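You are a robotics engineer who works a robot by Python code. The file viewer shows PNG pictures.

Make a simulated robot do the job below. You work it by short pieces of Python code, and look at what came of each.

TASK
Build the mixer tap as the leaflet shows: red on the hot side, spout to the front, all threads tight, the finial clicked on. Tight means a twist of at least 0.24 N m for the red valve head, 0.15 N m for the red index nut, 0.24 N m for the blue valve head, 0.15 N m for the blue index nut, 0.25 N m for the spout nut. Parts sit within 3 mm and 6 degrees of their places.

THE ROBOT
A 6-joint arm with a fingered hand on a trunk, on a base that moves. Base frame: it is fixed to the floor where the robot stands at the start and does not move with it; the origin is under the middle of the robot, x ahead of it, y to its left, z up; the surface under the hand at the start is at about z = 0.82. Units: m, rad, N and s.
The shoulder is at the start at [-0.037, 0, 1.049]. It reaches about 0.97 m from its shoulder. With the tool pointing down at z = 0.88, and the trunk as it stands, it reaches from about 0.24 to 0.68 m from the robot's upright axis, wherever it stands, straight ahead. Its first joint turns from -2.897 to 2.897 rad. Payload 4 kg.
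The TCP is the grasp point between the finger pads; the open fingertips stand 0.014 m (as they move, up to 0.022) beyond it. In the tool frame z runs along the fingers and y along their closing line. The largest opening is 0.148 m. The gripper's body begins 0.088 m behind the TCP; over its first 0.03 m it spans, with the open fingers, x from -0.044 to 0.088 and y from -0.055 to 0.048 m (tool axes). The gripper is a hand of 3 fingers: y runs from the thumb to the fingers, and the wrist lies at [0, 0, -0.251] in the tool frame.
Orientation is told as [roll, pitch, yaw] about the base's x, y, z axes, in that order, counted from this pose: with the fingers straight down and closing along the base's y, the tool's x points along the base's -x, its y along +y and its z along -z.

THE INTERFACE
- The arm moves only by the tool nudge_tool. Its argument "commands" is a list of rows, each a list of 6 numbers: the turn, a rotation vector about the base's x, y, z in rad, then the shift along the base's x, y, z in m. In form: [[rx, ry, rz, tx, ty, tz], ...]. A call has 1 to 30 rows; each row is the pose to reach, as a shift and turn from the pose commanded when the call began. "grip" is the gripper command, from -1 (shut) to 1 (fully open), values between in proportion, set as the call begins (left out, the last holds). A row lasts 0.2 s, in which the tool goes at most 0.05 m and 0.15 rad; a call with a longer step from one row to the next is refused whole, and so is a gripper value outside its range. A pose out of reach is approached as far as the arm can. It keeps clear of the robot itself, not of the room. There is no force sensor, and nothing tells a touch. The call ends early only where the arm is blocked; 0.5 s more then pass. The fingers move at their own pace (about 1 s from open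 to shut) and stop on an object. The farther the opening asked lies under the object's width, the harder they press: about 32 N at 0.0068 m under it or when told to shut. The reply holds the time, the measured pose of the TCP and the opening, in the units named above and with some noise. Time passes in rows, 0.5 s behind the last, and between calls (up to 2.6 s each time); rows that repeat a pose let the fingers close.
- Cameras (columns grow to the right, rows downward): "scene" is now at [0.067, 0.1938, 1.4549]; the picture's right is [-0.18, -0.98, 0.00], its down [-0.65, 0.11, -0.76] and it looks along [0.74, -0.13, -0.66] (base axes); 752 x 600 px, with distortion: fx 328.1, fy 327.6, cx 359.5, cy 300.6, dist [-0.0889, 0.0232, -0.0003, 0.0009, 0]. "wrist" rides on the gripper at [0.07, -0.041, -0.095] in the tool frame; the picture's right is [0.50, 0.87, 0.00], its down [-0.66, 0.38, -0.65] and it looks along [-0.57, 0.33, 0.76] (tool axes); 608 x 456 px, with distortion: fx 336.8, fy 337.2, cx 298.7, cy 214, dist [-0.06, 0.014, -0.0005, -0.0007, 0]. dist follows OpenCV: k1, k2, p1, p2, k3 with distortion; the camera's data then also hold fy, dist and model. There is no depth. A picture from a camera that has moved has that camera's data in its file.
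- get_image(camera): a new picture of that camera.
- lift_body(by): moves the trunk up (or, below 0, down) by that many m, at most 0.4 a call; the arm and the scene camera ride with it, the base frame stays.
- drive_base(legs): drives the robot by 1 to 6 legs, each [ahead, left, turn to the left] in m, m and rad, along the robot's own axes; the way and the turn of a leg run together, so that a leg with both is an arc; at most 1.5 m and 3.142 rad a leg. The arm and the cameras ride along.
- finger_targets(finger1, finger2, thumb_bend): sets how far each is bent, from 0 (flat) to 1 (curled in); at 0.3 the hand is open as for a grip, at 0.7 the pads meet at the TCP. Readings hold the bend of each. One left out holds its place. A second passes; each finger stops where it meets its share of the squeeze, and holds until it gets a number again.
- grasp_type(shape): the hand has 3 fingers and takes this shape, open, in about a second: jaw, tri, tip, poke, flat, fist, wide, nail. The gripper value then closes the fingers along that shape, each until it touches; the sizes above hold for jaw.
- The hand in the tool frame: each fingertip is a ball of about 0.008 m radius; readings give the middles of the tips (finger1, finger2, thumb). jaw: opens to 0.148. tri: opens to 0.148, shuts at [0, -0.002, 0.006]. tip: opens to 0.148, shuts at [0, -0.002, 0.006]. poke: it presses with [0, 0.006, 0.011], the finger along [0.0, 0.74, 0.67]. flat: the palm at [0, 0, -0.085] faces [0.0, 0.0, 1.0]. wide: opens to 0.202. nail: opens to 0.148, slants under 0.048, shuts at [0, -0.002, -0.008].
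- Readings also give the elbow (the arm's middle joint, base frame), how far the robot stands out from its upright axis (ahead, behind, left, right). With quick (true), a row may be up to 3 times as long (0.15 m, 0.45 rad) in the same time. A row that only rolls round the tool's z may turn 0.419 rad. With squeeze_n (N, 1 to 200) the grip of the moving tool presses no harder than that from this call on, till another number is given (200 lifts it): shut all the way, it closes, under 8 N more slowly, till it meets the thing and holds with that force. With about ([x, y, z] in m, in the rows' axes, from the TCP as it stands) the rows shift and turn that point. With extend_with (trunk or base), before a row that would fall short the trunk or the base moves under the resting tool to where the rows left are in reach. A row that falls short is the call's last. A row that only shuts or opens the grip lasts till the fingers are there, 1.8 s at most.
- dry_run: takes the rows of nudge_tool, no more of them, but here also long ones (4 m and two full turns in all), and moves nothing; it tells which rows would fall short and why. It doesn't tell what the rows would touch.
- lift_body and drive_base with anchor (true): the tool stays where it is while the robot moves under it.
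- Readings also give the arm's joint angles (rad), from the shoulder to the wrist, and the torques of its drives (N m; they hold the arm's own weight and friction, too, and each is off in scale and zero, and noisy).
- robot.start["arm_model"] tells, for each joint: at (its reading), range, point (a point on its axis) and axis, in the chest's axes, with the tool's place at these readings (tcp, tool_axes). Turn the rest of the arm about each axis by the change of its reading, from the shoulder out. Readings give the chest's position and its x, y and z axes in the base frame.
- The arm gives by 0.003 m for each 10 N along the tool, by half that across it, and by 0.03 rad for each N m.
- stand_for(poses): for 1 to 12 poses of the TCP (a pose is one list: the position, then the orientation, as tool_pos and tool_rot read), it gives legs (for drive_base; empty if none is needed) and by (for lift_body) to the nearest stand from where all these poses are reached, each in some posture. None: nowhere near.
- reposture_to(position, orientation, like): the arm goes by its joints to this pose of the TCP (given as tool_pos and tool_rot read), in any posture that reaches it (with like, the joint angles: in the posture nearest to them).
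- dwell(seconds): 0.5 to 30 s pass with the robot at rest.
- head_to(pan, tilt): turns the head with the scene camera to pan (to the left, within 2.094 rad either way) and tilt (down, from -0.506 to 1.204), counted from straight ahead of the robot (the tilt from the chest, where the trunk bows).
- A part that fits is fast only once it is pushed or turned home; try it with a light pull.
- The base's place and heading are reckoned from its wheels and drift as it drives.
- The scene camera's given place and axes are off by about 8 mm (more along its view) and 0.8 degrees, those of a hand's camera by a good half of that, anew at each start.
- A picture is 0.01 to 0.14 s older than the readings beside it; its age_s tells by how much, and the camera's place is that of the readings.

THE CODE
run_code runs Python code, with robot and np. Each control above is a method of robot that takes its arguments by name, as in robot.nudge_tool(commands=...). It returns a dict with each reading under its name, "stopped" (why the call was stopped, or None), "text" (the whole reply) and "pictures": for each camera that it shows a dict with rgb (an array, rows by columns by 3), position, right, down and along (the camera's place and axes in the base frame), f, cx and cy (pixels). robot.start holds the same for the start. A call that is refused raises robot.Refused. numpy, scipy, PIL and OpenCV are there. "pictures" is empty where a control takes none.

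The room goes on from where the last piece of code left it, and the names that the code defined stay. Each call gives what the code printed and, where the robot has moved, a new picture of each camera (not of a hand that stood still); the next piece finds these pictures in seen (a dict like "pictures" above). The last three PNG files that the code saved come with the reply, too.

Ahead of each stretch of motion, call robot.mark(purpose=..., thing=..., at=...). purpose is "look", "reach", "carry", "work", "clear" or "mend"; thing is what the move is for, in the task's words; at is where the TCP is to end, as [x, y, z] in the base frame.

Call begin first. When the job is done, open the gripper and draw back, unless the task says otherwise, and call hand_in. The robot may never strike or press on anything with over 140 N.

Request:
begin()

```text
The code runs in /workdir/runs/start0.
clock: 0.0
tool_pos: [0.2989, 0.2978, 1.137]
tool_rot: [-0.001, -0.001, 0.001]
width: 0.148
shape: jaw
bend: [0.3, 0.3, 0.3]
fingertips: [[0.0713, 0.041, 0.0058], [-0.0717, 0.0417, 0.0052], [0.0004, -0.082, 0.0062]]
joint angles: [-0.836, 0.044, 0.0, 1.58, -0.136, 1.398, -0.719]
joint torques: [-1.19, -13.13, 0.11, -6.95, -0.05, -0.04, -0.07]
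elbow: [0.0648, 0.0423, 1.4096]
trunk travel left (down, up): [-0.2, 0.117]
robot x, y, heading: [-0.0015, 0.0003, -0.002]
stands out: [0.38, 0.309, 0.353, 0.26]
chest position: [-0.0671, -0.0002, 1.0535]
chest axes: [[0.9839, 0.0, -0.1789], [0.0, 1.0, 0.0], [0.1789, 0.0, 0.9839]]
head pan, tilt: [-0.176, 0.714]
at 0 s; pictures: scene, wrist
```

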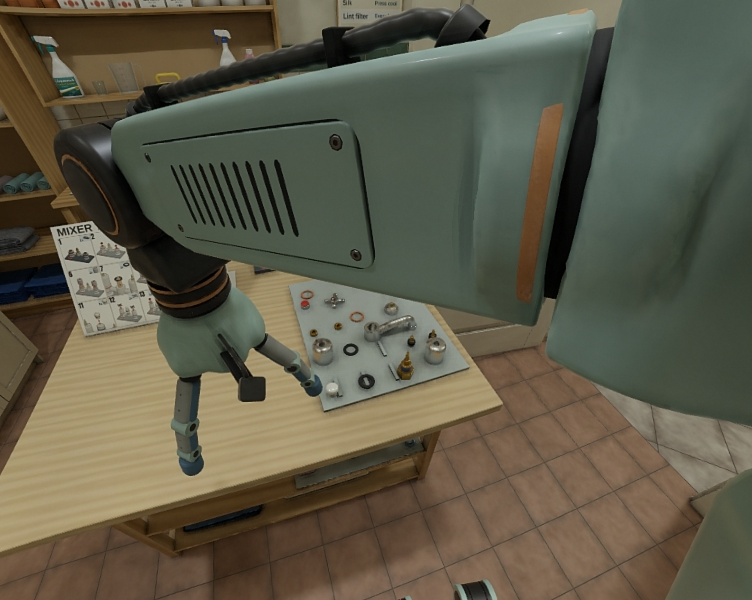

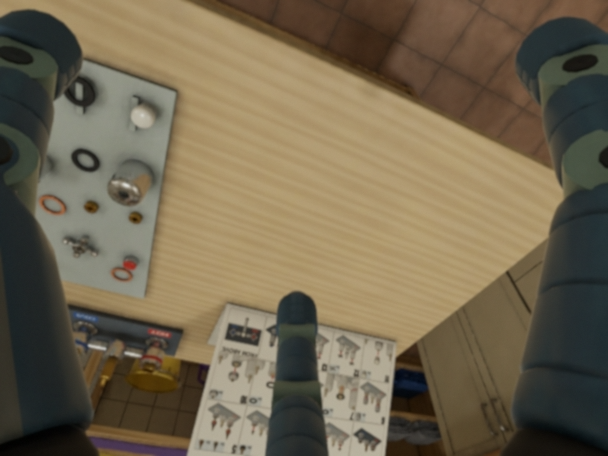

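```python
import os, json
from PIL import Image
print(os.getcwd(), os.listdir('.'))
for k,v in robot.start.items():
    if k=='pictures':
        for c,p in v.items():
            print(c,{kk:(vv if kk!='rgb' else vv.shape) for kk,vv in p.items()})
    else: print(k,v)
```

```text
/workdir/runs/start0 ['now.json', '.link', '.new', '.mark', '.shown', 'printed.txt', 'pics']
stopped None
text clock: 0.0
tool_pos: [0.2989, 0.2978, 1.137]
tool_rot: [-0.001, -0.001, 0.001]
width: 0.148
shape: jaw
bend: [0.3, 0.3, 0.3]
fingertips: [[0.0713, 0.041, 0.0058], [-0.0717, 0.0417, 0.0052], [0.0004, -0.082, 0.0062]]
joint angles: [-0.836, 0.044, 0.0, 1.58, -0.136, 1.398, -0.719]
joint torques: [-1.19, -13.13, 0.11, -6.95, -0.05, -0.04, -0.07]
elbow: [0.0648, 0.0423, 1.4096]
trunk travel left (down, up): [-0.2, 0.117]
robot x, y, heading: [-0.0015, 0.0003, -0.002]
stands out: [0.38, 0.309, 0.353, 0.26]
chest position: [-0.0671, -0.0002, 1.0535]
chest axes: [[0.9839, 0.0, -0.1789], [0.0, 1.0, 0.0], [0.1789, 0.0, 0.9839]]
head pan, tilt: [-0.176, 0.714]
clock 0.0
tool_pos [0.2989, 0.2978, 1.137]
tool_rot [-0.001, -0.001, 0.001]
width 0.148
shape jaw
bend [0.3, 0.3, 0.3]
fingertips [[0.0713, 0.041, 0.0058], [-0.0717, 0.0417, 0.0052], [0.0004, -0.082, 0.0062]]
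joint angles [-0.836, 0.044, 0.0, 1.58, -0.136, 1.398, -0.719]
joint torques [-1.19, -13.13, 0.11, -6.95, -0.05, -0.04, -0.07]
elbow [0.0648, 0.0423, 1.4096]
trunk travel left (down, up) [-0.2, 0.117]
robot x, y, heading [-0.0015, 0.0003, -0.002]
stands out [0.38, 0.309, 0.353, 0.26]
chest position [-0.0671, -0.0002, 1.0535]
chest axes [[0.9839, 0.0, -0.1789], [0.0, 1.0, 0.0], [0.1789, 0.0, 0.9839]]
head pan, tilt [-0.176, 0.714]
scene {'position': array([0.067 , 0.1938, 1.4549]), 'right': array([-0.1752, -0.9845,  0.    ]), 'down': array([-0.645 ,  0.1148, -0.7555]), 'along': array([ 0.7438, -0.1323, -0.6551]), 'f': 328.1, 'cx': 359.5, 'cy': 300.6, 'fy': 327.6, 'dist': array([-0.0889,  0.0232, -0.0003,  0.0009,  0.    ]), 'model': 'radial', 'age_s': 0.04, 'rgb': (600, 752, 3)}
wrist {'position': array([0.2275, 0.2577, 1.2316]), 'right': array([-5.004e-01,  8.658e-01, -7.000e-04]), 'down': array([0.655 , 0.3791, 0.6537]), 'along': array([ 0.5661,  0.3267, -0.7568]), 'f': 336.8, 'cx': 298.7, 'cy': 214.0, 'fy': 337.2, 'dist': array([-0.06  ,  0.014 , -0.0005, -0.0007,  0.    ]), 'model': 'radial', 'age_s': 0.038, 'rgb': (456, 608, 3)}
arm_model {'at': [-0.83619, 0.04311, 0.0, 1.57987, -0.13561, 1.39853, -0.71873], 'range': [[-2.86234, 2.86234], [-1.46608, 2.05949], [0.0, 0.0], [0.03491, 2.56563], [-2.86234, 2.86234], [-2.00713, 2.00713], [-3.00197, 3.00197]], 'point': [[0.03, 0.0, -0.1675], [0.03, 0.0, 0.0], [0.0332, 0.0036, 0.1122], [0.0663, 0.0402, 0.3724], [0.1416, 0.1236, 0.4046], [0.2989, 0.2978, 0.3924], [0.3115, 0.2978, 0.3235]], 'axis': [[0.0, 0.0, -1.0], [-0.7421, 0.6703, 0.0], [0.0, 0.0, 0.0], [-0.7421, 0.6703, 0.0], [0.6694, 0.7411, -0.0522], [-0.74, 0.6589, -0.135], [0.1795, 0.0, -0.9838]], 'slides': [False, False, False, False, False, False, False], 'tcp': [0.3439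, 0.2978, 0.1457], 'tool_axes': [[-0.9838, 0.0007, -0.1795], [0.0006, 1.0, 0.0001], [0.1795, 0.0, -0.9838]]}
at 0 s; pictures: none, as the robot has not moved
```

```python
import cv2
def crop(p, x0,y0,x1,y1, s, name):
    im = p['rgb'] if isinstance(p,dict) else p
    c = im[y0:y1,x0:x1]
    c = cv2.resize(c,None,fx=s,fy=s,interpolation=cv2.INTER_CUBIC)
    Image.fromarray(c).save(name)
P0=robot.start['pictures']
crop(P0['scene'],270,260,490,420,5,'a.png')
crop(P0['wrist'],170,280,430,456,4,'b.png')
crop(P0['wrist'],20,40,220,400,3,'c.png')
print(os.listdir('pics'))
```

```text
['001_scene.png', '000_scene.png', '000_wrist.json', '000_scene.json', '001_wrist.json', '001_wrist.png', '000_wrist.png', '001_scene.json']
at 0 s; pictures: a.png, b.png, c.png
```

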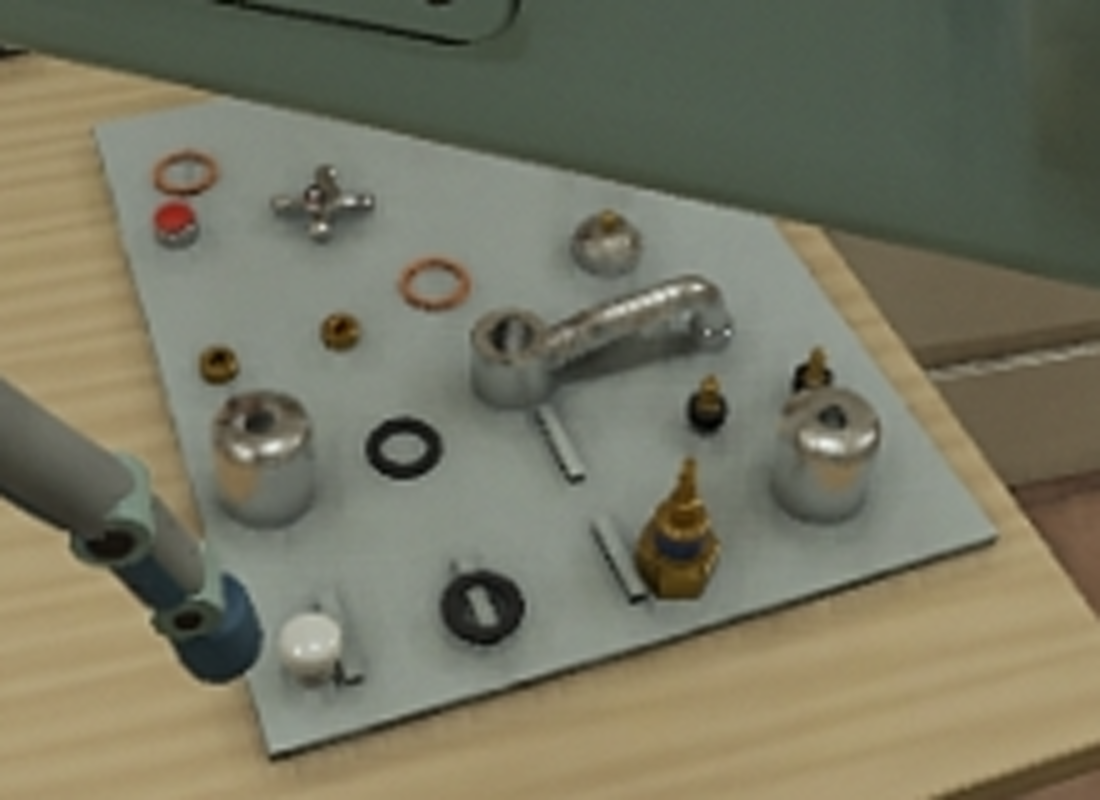

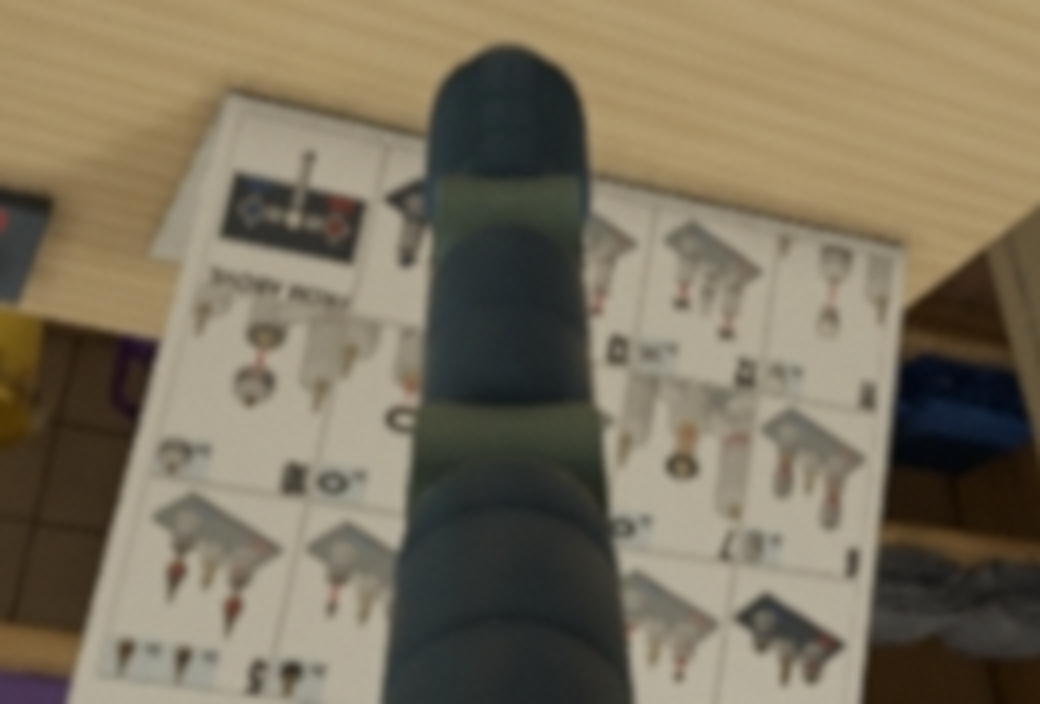

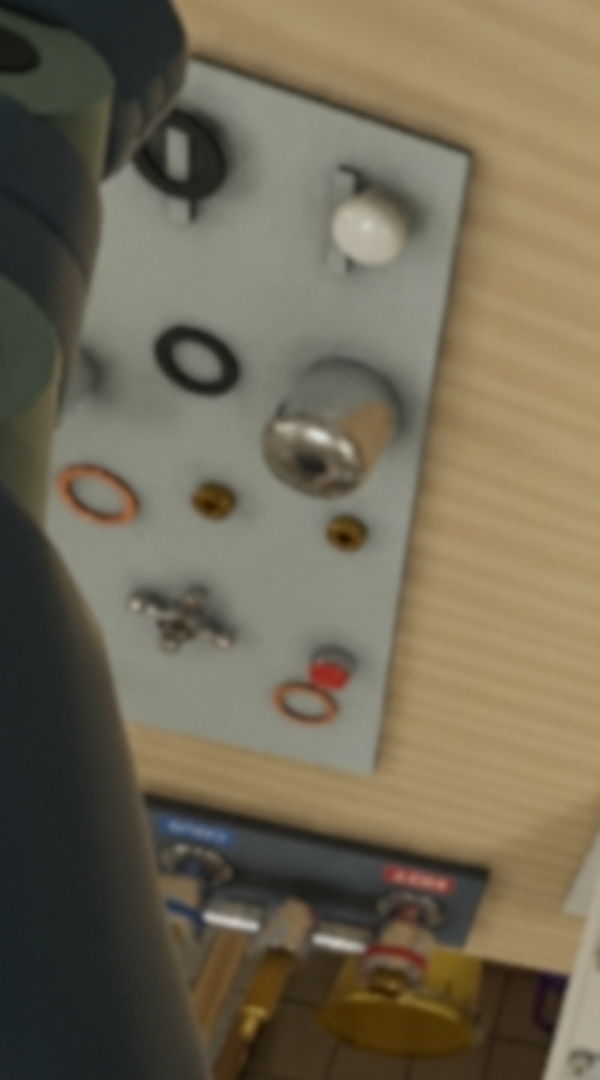

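```python
from scipy.spatial.transform import Rotation as Rot
def Kd(p):
    return np.array([[p['f'],0,p['cx']],[0,p['fy'],p['cy']],[0,0,1.]]), np.array(p['dist'],float)
def Rc(p):
    return np.array([p['right'],p['down'],p['along']],float).T
def ray(p,u,v):
    K,d=Kd(p)
    x=cv2.undistortPointsIter(np.array([[[u,v]]],float),K,d,None,None,(cv2.TERM_CRITERIA_COUNT|cv2.TERM_CRITERIA_EPS,50,1e-9))[0,0]
    r=Rc(p)@np.array([x[0],x[1],1.]); return np.array(p['position'],float), r/np.linalg.norm(r)
def onz(p,u,v,z):
    o,r=ray(p,u,v); return o+r*(z-o[2])/r[2]
def proj(p,X):
    K,d=Kd(p); X=np.atleast_2d(np.array(X,float))
    Xc=(X-np.array(p['position']))@Rc(p)
    uv,_=cv2.projectPoints(Xc,np.zeros(3),np.zeros(3),K,d)
    return uv[:,0,:]
def tri(obs):
    A=np.zeros((3,3));b=np.zeros(3)
    for p,u,v in obs:
        o,r=ray(p,u,v);M=np.eye(3)-np.outer(r,r);A+=M;b+=M@o
    X=np.linalg.solve(A,b)
    return X,[np.round(proj(p,X)[0]-[u,v],1) for p,u,v in obs]
np.set_printoptions(precision=4,suppress=True,linewidth=160)
S,W=P0['scene'],P0['wrist']
for n,(u,v) in dict(matNL=(324,411),matNR=(469,367.5),matFL=(289,285.5),leafBL=(85,336),leafBR=(160,322),tabNR=(503,404),tabN=(0,549)).items():
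    print(n,onz(S,u,v,0.82))
for n,(u,v) in dict(matNL=(177,91),matFL=(145,297),leafBR=(226,303),leafBL=(396,341),plateL=(183,330),plateR=(68,305)).items():
    print(n,onz(W,u,v,0.82))
print(tri([(S,324,411),(W,177,91)]))
print(tri([(S,289,285.5),(W,145,297)]))
print(tri([(S,85,336),(W,396,341)]))
crop(S,30,200,250,350,5,'a.png')
```

```text
matNL [0.4448 0.204  0.82  ]
matNR [ 0.4982 -0.1515  0.82  ]
matFL [0.8978 0.2705 0.82  ]
leafBL [0.7733 0.8408 0.82  ]
leafBR [0.7955 0.6387 0.82  ]
tabNR [ 0.3892 -0.1846  0.82  ]
tabN [0.2741 0.7611 0.82  ]
matNL [0.4366 0.2038 0.82  ]
matFL [0.895  0.2719 0.82  ]
leafBR [0.827  0.4267 0.82  ]
leafBL [0.7709 0.8463 0.82  ]
plateL [0.982  0.3804 0.82  ]
plateR [1.0166 0.1299 0.82  ]
(array([0.4285, 0.2051, 0.842 ]), [array([-0.5,  1.5]), array([-2.1,  1.6])])
(array([0.9117, 0.272 , 0.8095]), [array([-0.1, -0. ]), array([-0.1, -0.1])])
(array([0.7539, 0.8254, 0.835 ]), [array([-0.4,  0.7]), array([-0.6,  0.6])])
at 0 s; pictures: a.png
```

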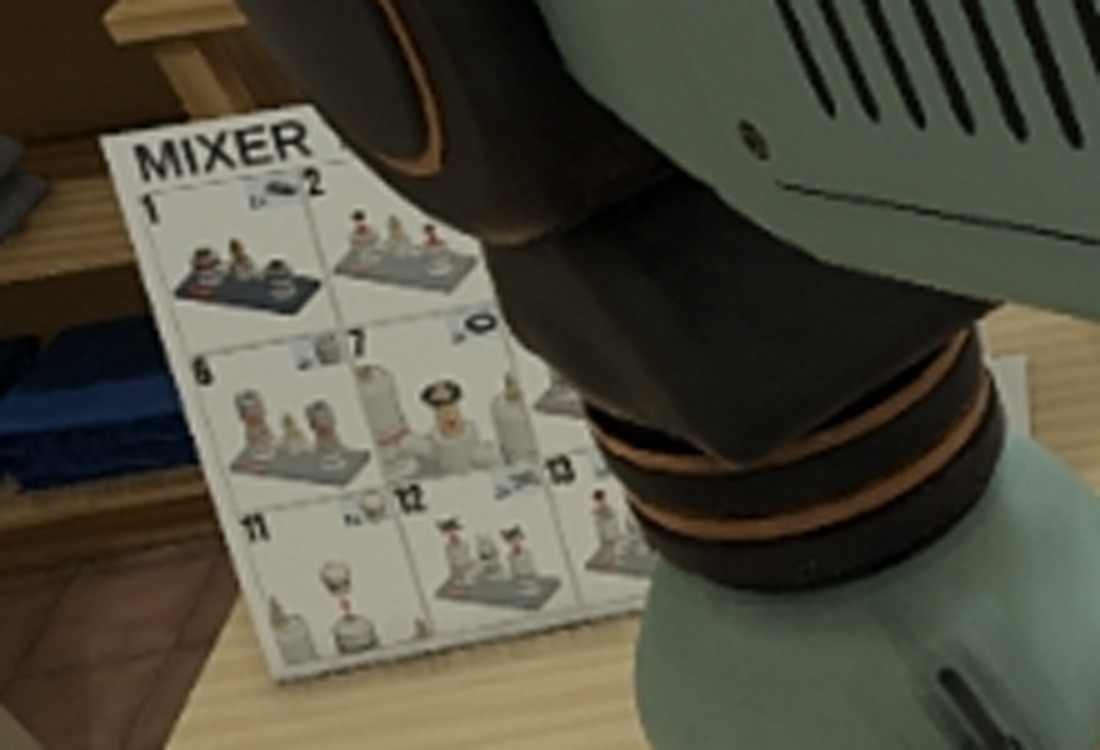

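```python
for n,(u,v) in dict(door1=(467,357),door2=(545,340),tile=(655,450),cab=(40,360),cab2=(0,420),leg=(420,478),leg2=(172,556),base=(475,585),cabR=(692,498)).items():
    print(n,onz(S,u,v,0.0))
for pose in [[[1.05,0.25,1.0,0,0,0]],[[1.05,0.25,0.92,0,0,0],[0.5,0.0,0.83,0,0,0]],[[0.85,0.25,0.83,0,0,0]],[[0.7,0.1,0.83,0,0,0]]]:
    try:
        r=robot.stand_for(poses=pose); print(r['text'])
    except Exception as e: print(e)
r=robot.dry_run(commands=[[0,0,0,0.1*i,-0.05,-0.2] for i in range(1,9)]); print(r['text'])
```

```text
door1 [ 1.1274 -0.6171  0.    ]
door2 [ 1.1595 -1.1474  0.    ]
tile [ 0.4316 -1.2654  0.    ]
cab [1.5191 1.871  0.    ]
cab2 [1.1266 1.8582 0.    ]
leg [ 0.5419 -0.1507  0.    ]
leg2 [0.4173 0.8376 0.    ]
base [ 0.151  -0.2302  0.    ]
cabR [ 0.2275 -1.2493  0.    ]
legs: None
by: None
legs: None
by: None
legs: [[0.225, 0.075, 0.0]]
by: 0.1
legs: [[0.15, 0.0, 0.0]]
by: 0.1
would fall short: row 4, 5, 6, 7, 8 (row 4: the arm is stretched; short by 0.068 m and 0.0 rad; no clear posture reaches the last pose from here; it does with the base 0.6 m ahead and 0.0 to the left; with extend_with the robot looks for a place from which the rows are in reach)
fingertips at the last pose, as now bent (base frame): [[1.027, 0.289, 0.93], [1.169, 0.289, 0.93], [1.098, 0.166, 0.93]]
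at 0 s; pictures: scene, wrist
```

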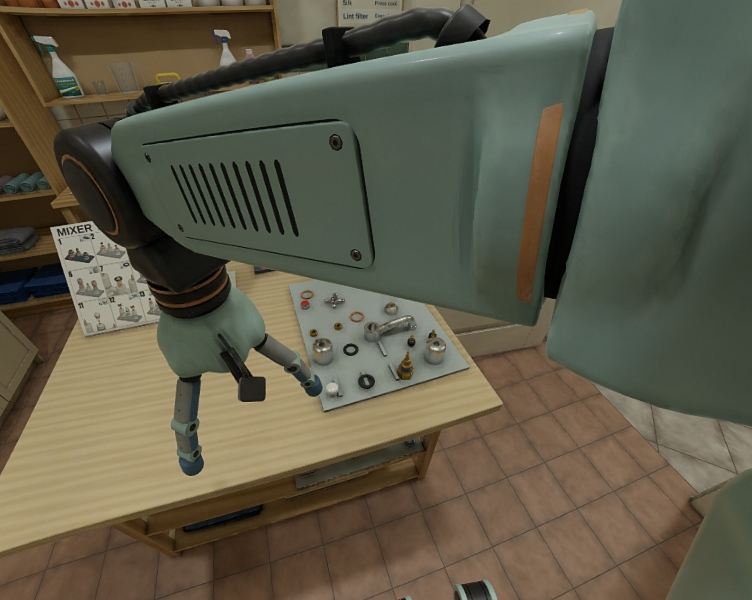

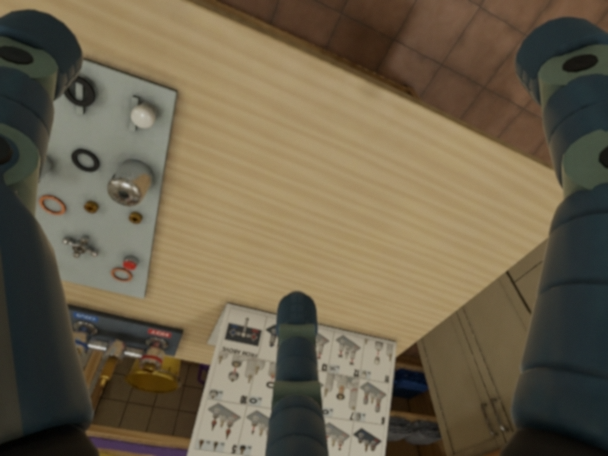

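```python
import time
BL=np.array([0.771,0.843,0.82]);BR=np.array([0.827,0.427,0.82])
e=(BR-BL)/np.linalg.norm(BR-BL)
o,r=ray(S,50.5,227); t=((BL-o)@e)/(r@e); TL=o+t*r; print(TL, np.linalg.norm(TL-BL))
up=(TL-BL)/np.linalg.norm(TL-BL); n=np.cross(e,up); print(up,n)
C=(TL+BR)/2; print(C)
R0=np.array([[-1,0,0],[0,1,0],[0,0,-1.]])
def Rtool(rpy): return Rot.from_euler('xyz',rpy).as_matrix()@R0
def rpy_of(R): return Rot.from_matrix(R@R0.T).as_euler('xyz')
cam_t=np.array([0.07,-0.041,-0.095])
Rt=Rtool(robot.start['tool_rot']); 
cam_R=Rt.T@Rc(W); cam_p=Rt.T@(W['position']-np.array(robot.start['tool_pos'])); print(cam_R,cam_p)
```

```text
[0.9277 0.8641 1.0773] 0.30197661289234273
[0.5189 0.0699 0.852 ] [-0.8444 -0.1137  0.5236]
[0.8773 0.6455 0.9486]
[[ 0.4995 -0.656  -0.5657]
 [ 0.8663  0.3778  0.3269]
 [-0.0007 -0.6534  0.757 ]] [ 0.0713 -0.0401 -0.0946]
at 0 s; pictures: none, as the robot has not moved
```

```python
from scipy.optimize import least_squares
AM=robot.start['arm_model']
q0=np.array(AM['at']);PT=np.array(AM['point']);AX=np.array(AM['axis']);RG=np.array(AM['range'])
AX=np.array([a/np.linalg.norm(a) if np.linalg.norm(a)>0 else a for a in AX])
def fk(q,chain=False):
    R=np.eye(3);t=np.zeros(3);pts=[]
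    for i in range(7):
        pts.append(R@PT[i]+t)
        if i==2: continue
        Ri=Rot.from_rotvec(AX[i]*(q[i]-q0[i])).as_matrix()
        t=R@(PT[i]-Ri@PT[i])+t; R=R@Ri
    p=R@np.array(AM['tcp'])+t; Rt=R@np.array(AM['tool_axes']).T
    return (p,Rt,np.array(pts)) if chain else (p,Rt)
last=robot.start
def chest(r=None):
    r=r or last
    return np.array(r['chest position']),np.array(r['chest axes']).T
def ik(p,R,qi=None,ch=None):
    cp,cR=ch or chest()
    pl=cR.T@(np.array(p)-cp);Rl=cR.T@R
    qi=np.array(last['joint angles'] if qi is None else qi,float)
    idx=[0,1,3,4,5,6]
    def f(x):
        q=np.zeros(7);q[idx]=x;pp,RR=fk(q)
        return np.r_[pp-pl,0.3*Rot.from_matrix(RR@Rl.T).as_rotvec()]
    s=least_squares(f,np.clip(qi[idx],RG[idx,0]+1e-4,RG[idx,1]-1e-4),bounds=(RG[idx,0],RG[idx,1]))
    q=np.zeros(7);q[idx]=s.x
    return q,np.linalg.norm(s.fun)
cp,cR=chest();p,R,pts=fk(q0,True);print(cp+cR@p,rpy_of(cR@R)); print(cp+pts@cR.T)
def campose(p,R):
    d=dict(W); d['position']=np.array(p)+R@cam_p; M=R@cam_R; d['right'],d['down'],d['along']=M.T; return d
TR=TL+BR-BL
best=[]
for pitch in [0.5,0.7,0.9]:
  for yaw in [-0.4,-0.2,0,0.2]:
    R=Rot.from_rotvec(np.array([0,0,yaw+0.52])).as_matrix()@Rot.from_rotvec([0,-pitch,0]).as_matrix()@Rot.from_rotvec([0,0,-0.52]).as_matrix()@R0
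    for dist in [0.25,0.3,0.35,0.4,0.45]:
        d=campose([0,0,0],R);o,r=ray(d,300,150)
        p=C-r*dist-o
        q,err=ik(p,R)
        if err<1e-3:
            d=campose(p,R);print(pitch,yaw,dist,p,np.round(q,2),np.round(proj(d,[BL,BR,TL,TR])).tolist());break
```

```text
[0.2973 0.2976 1.1353] [-0.     -0.0006 -0.0007]
[[-0.0675 -0.0002  0.8833]
 [-0.0376 -0.0002  1.0481]
 [-0.0144  0.0034  1.158 ]
 [ 0.0648  0.04    1.408 ]
 [ 0.1446  0.1234  1.4263]
 [ 0.2972  0.2976  1.3861]
 [ 0.2973  0.2976  1.3161]]
0.7 0 0.45 [0.619  0.4938 1.0819] [-0.72  0.75  0.    0.74 -0.29  0.84 -0.78] [[457.0, 67.0], [130.0, -31.0], [396.0, 253.0], [121.0, 247.0]]
0.7 0.2 0.45 [0.6543 0.4454 1.0819] [-0.58  0.75  0.    0.72  0.03  0.84 -1.25] [[441.0, 83.0], [152.0, -61.0], [372.0, 254.0], [106.0, 245.0]]
0.9 -0.4 0.45 [0.5599 0.6039 1.0197] [-1.    1.07  0.    0.47 -0.95  1.    0.1 ] [[491.0, 23.0], [110.0, 24.0], [434.0, 241.0], [168.0, 240.0]]
0.9 -0.2 0.4 [0.6214 0.5575 1.0124] [-0.84  0.9   0.    0.77 -0.86  0.66 -0.08] [[505.0, 27.0], [73.0, -23.0], [423.0, 246.0], [132.0, 253.0]]
0.9 0 0.35 [0.6867 0.5332 1.0051] [-0.69  1.01  0.    0.55 -0.38  0.57 -0.72] [[511.0, 32.0], [21.0, -107.0], [409.0, 252.0], [85.0, 274.0]]
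0.9 0.2 0.35 [0.7128 0.4976 1.0051] [-0.57  1.01  0.    0.52  0.11  0.58 -1.32] [[483.0, 50.0], [38.0, -164.0], [382.0, 249.0], [60.0, 285.0]]
at 0 s; pictures: none, as the robot has not moved
```

```python
for pose in [[[0.0,-1.1,0.9,0,0,-1.57]],[[0.0,-1.5,0.9,0,0,-1.57]],[[0.9,0.25,0.9,0,0,0]],[[0.95,0.25,0.9,0,0,0]],[[1.0,0.25,0.9,0,0,0]],[[1.0,0.0,0.9,0,0,0]],[[1.05,0.25,0.9,0,0,1.57]],[[1.1,-0.3,0.9,0,0,0]],[[1.05,0.25,0.9,0,-0.6,0]]]:
    try:
        r=robot.stand_for(poses=pose); print(pose,r['text'].replace('\n',' '))
    except Exception as e: print(e)
```

```text
[[0.0, -1.1, 0.9, 0, 0, -1.57]] legs: [[0.0, -0.525, 0.0]] by: 0.0
[[0.0, -1.5, 0.9, 0, 0, -1.57]] legs: [[-0.075, -0.975, 0.0]] by: 0.0
[[0.9, 0.25, 0.9, 0, 0, 0]] legs: None by: None
[[0.95, 0.25, 0.9, 0, 0, 0]] legs: None by: None
[[1.0, 0.25, 0.9, 0, 0, 0]] legs: None by: None
[[1.0, 0.0, 0.9, 0, 0, 0]] legs: [[0.675, -0.45, 0.0]] by: 0.1
[[1.05, 0.25, 0.9, 0, 0, 1.57]] legs: None by: None
[[1.1, -0.3, 0.9, 0, 0, 0]] legs: [[0.6, -0.45, 0.0]] by: 0.0
[[1.05, 0.25, 0.9, 0, -0.6, 0]] legs: None by: None
at 0 s; pictures: scene, wrist
```

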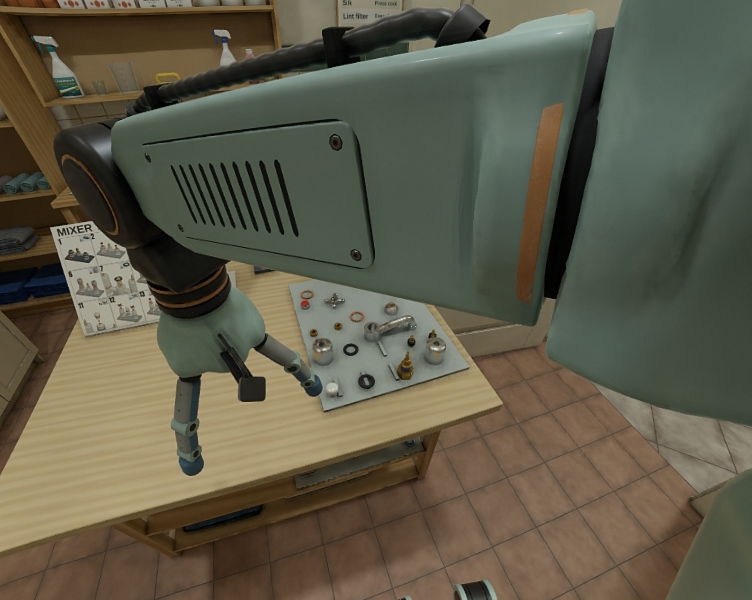

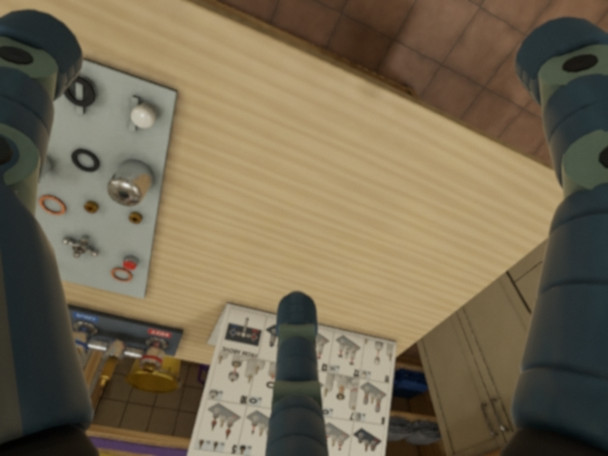

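```python
class St: pass
G=St(); G.p=np.array(robot.start['tool_pos']); G.R=Rtool(robot.start['tool_rot']); G.log=[]
def upd(r,resync=False):
    global last
    last=r
    if resync:
        G.p=np.array(r['tool_pos']);G.R=Rtool(r['tool_rot'])
    return r
def brief(r):
    return 'p %s rpy %s w %.4f q %s stop %s t %.1f'%(np.array(r['tool_pos']),np.array(r['tool_rot']),r['width'],np.round(r['joint angles'],2),r['stopped'],r['clock'])
def send(poses,**kw):
    """poses: list of absolute (p,R)"""
    r=None
    for k in range(0,len(poses),30):
        ch=poses[k:k+30]
        rows=[list(map(float,np.r_[Rot.from_matrix(R@G.R.T).as_rotvec(),p-G.p])) for p,R in ch]
        r=robot.nudge_tool(commands=rows,**kw); upd(r)
        G.p,G.R=np.array(ch[-1][0]),ch[-1][1]
        G.log.append((G.p.copy(),G.R.copy(),r))
        if r['stopped']:
            print('STOPPED',r['text']); upd(r,True); break
    return r
def path(wps,v=0.04,w=0.12,p0=None,R0_=None):
    p=G.p if p0 is None else p0; R=G.R if R0_ is None else R0_; out=[]
    for wp in wps:
        p1=np.array(wp[0],float);R1=R if wp[1] is None else wp[1]
        vv=wp[2] if len(wp)>2 else v
        rv=Rot.from_matrix(R1@R.T).as_rotvec()
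        n=max(1,int(np.ceil(max(np.linalg.norm(p1-p)/vv,np.linalg.norm(rv)/w)-1e-9)))
        for i in range(1,n+1):
            s=i/n; out.append((p+(p1-p)*s,Rot.from_rotvec(rv*s).as_matrix()@R))
        p,R=p1,R1
    return out
def dry(poses):
    rows=[list(map(float,np.r_[Rot.from_matrix(R@G.R.T).as_rotvec(),p-G.p])) for p,R in poses[:30]]
    return robot.dry_run(commands=rows)['text']
pitch,yaw,dist=0.9,-0.28,0.42
R=Rot.from_rotvec(np.array([0,0,yaw+0.52])).as_matrix()@Rot.from_rotvec([0,-pitch,0]).as_matrix()@Rot.from_rotvec([0,0,-0.52]).as_matrix()@R0
d=campose([0,0,0],R);o,r=ray(d,300,170);p=C-r*dist-o
print(p,ik(p,R),proj(campose(p,R),[BL,BR,TL,TR]))
ps=path([(p,R)]);print(len(ps),dry(ps))
```

```text
[0.5932 0.5727 0.9911] (array([-0.9026,  0.9308,  0.    ,  0.7986, -0.9962,  0.7296,  0.13  ]), np.float64(5.1089585519510274e-14)) [[499.3705  48.5301]
 [ 90.7647  25.7967]
 [427.0645 258.8457]
 [148.3157 263.7415]]
11 every row is in reach
fingertips at the last pose, as now bent (base frame): [[0.555, 0.637, 0.954], [0.646, 0.586, 1.05], [0.589, 0.499, 0.954]]
at 0 s; pictures: scene, wrist
```

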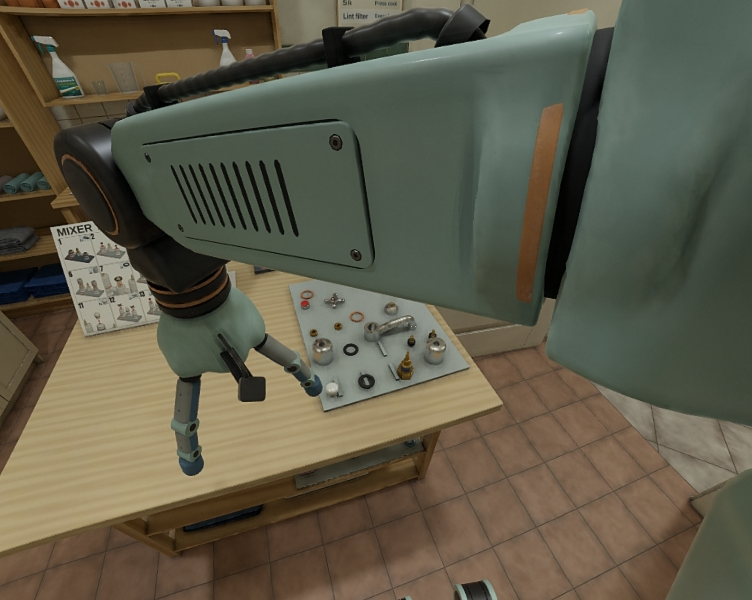

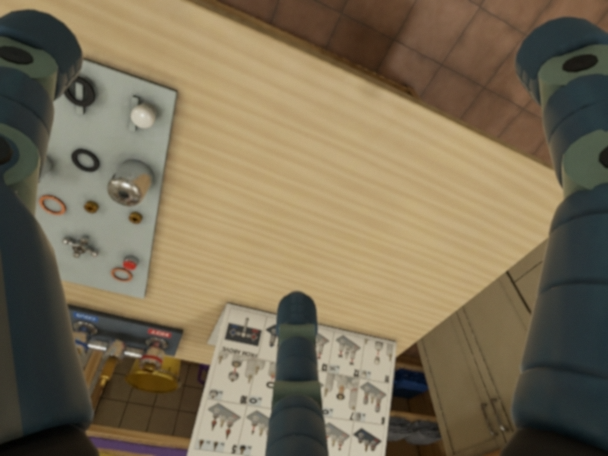

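```python
robot.mark(purpose='look',thing='leaflet',at=list(map(float,p)))
r=send(ps);print(brief(r))
def grab(cam,n=8):
    ims=[];ds=[]
    for i in range(n):
        r=robot.get_image(camera=cam);d=r['pictures'][cam];ims.append(d['rgb'].astype(np.float32));ds.append(d)
    d=dict(ds[-1]);d['f32']=np.mean(ims,0);d['rgb']=np.clip(d['f32']+0.5,0,255).astype(np.uint8)
    for k in ['position','right','down','along']: d[k]=np.mean([x[k] for x in ds],0)
    d['clock']=r.get('clock')
    return d
t0=time.time();WL=grab('wrist',12);print(time.time()-t0,WL['clock'])
def rectify(p,O,ex,ey,w,h,ppm,name=None,key='f32'):
    xs=np.arange(0,w,1/ppm);ys=np.arange(0,h,1/ppm)
    X=O[None,None]+xs[None,:,None]*ex+ys[:,None,None]*ey
    Xc=(X-p['position'])@Rc(p);x=Xc[...,0]/Xc[...,2];y=Xc[...,1]/Xc[...,2]
    k1,k2,p1,p2,k3=p['dist'];r2=x*x+y*y;f=1+k1*r2+k2*r2*r2
    xd=x*f+2*p1*x*y+p2*(r2+2*x*x);yd=y*f+p1*(r2+2*y*y)+2*p2*x*y
    src=p.get(key,p['rgb'])
    im=cv2.remap(src.astype(np.float32),(xd*p['f']+p['cx']).astype(np.float32),(yd*p['fy']+p['cy']).astype(np.float32),cv2.INTER_CUBIC)
    im=np.clip(im,0,255).astype(np.uint8)
    if name: Image.fromarray(im).save(name)
    return im
rectify(WL,TL-0.02*e+0.02*up,e,-up,0.46,0.35,3000,'a.png')
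```

```text
p [0.5912 0.5725 0.9904] rpy [ 0.559 -0.743 -0.509] w 0.1480 q [-0.9   0.92  0.    0.81 -1.    0.73  0.14] stop None t 2.7
5.980257034301758 None
at 3 s; pictures: scene, wrist, a.png
```

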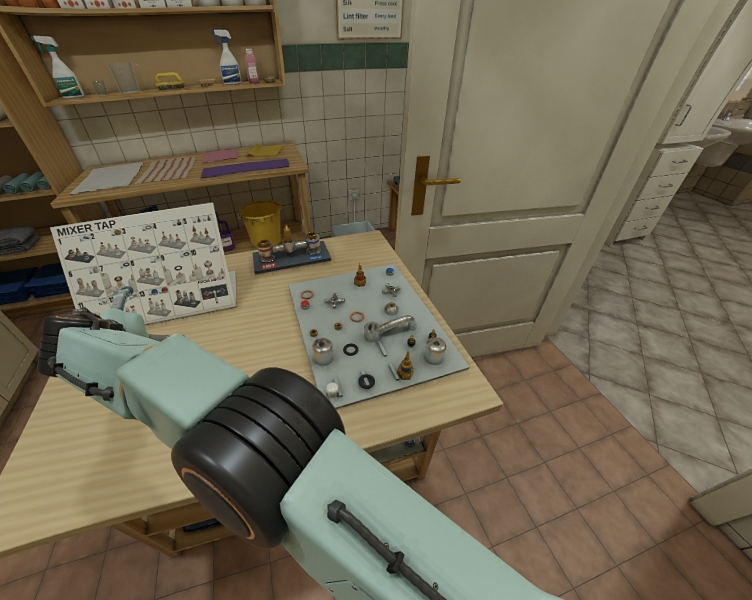

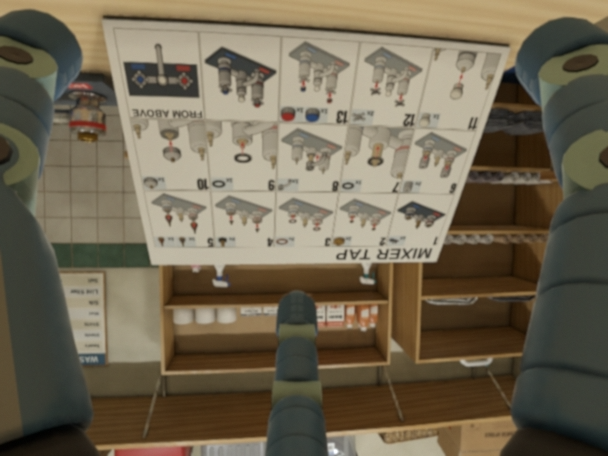

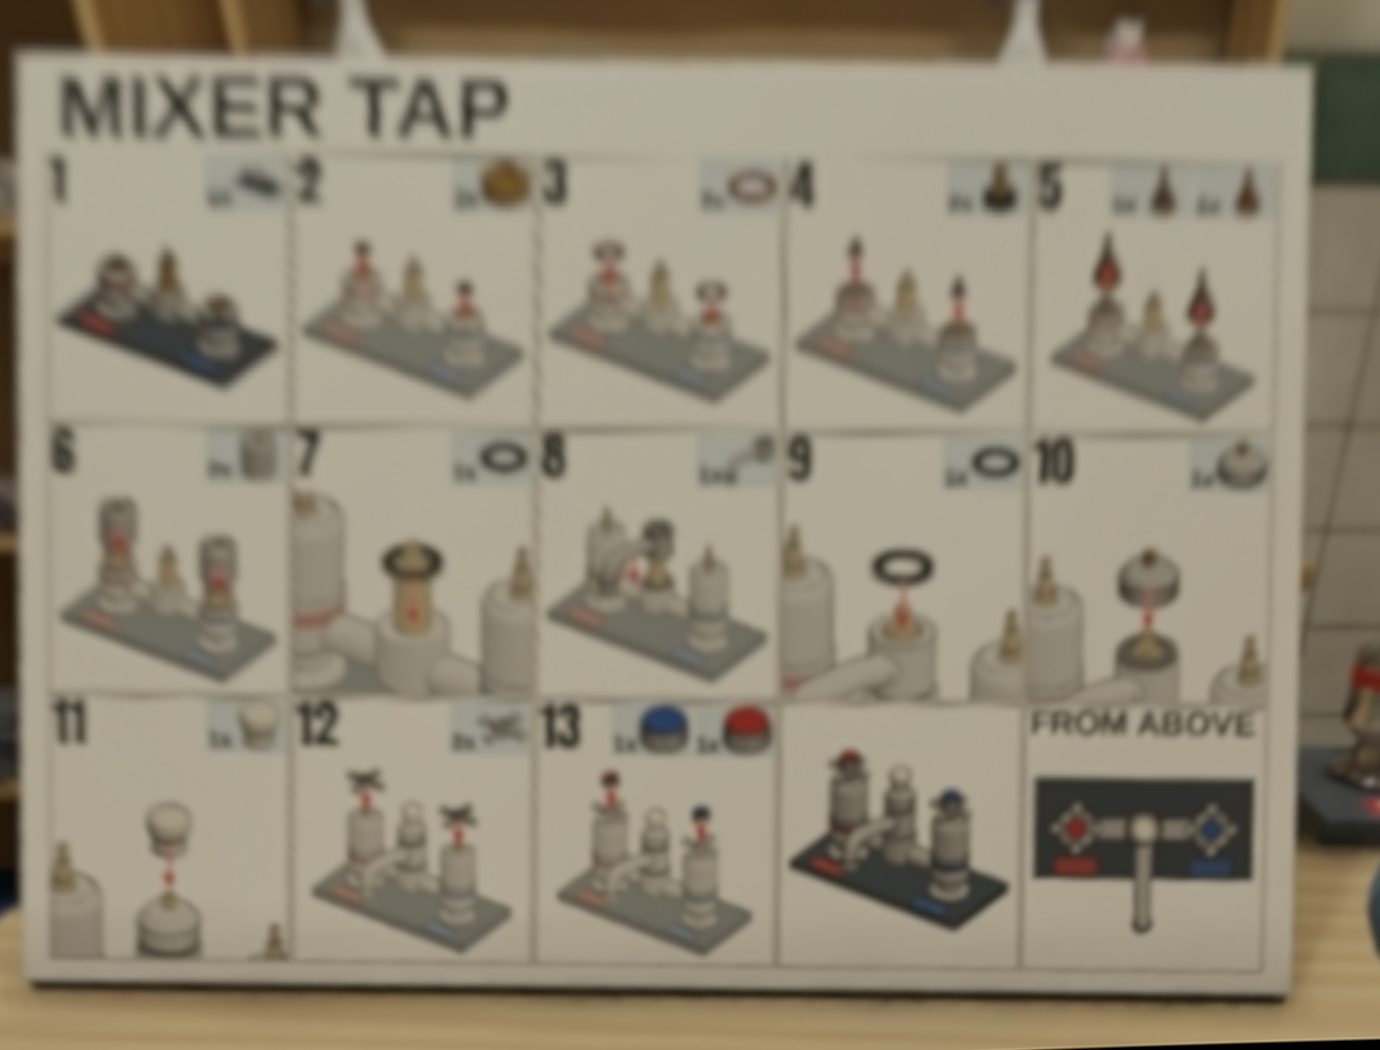

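```python
from scipy.ndimage import gaussian_filter
def deconv(p,sig=1.2,it=40):
    im=(np.asarray(p.get('f32',p['rgb']),np.float32)/255+1e-3)
    u=im.copy()
    for i in range(it):
        c=cv2.GaussianBlur(u,(0,0),sig); u=u*cv2.GaussianBlur(im/np.maximum(c,1e-4),(0,0),sig)
    d=dict(p);d['f32']=np.clip(u*255,0,255);d['rgb']=d['f32'].astype(np.uint8);return d
WLd=deconv(WL,1.1,60)
rectify(WLd,TL-0.02*e+0.02*up,e,-up,0.46,0.35,3400,'a.png')
S1=grab('scene',10)
crop(S1,240,215,480,420,5,'b.png')
crop(S1,245,215,345,285,10,'c.png')
```

```text
at 3 s; pictures: a.png, b.png, c.png
```

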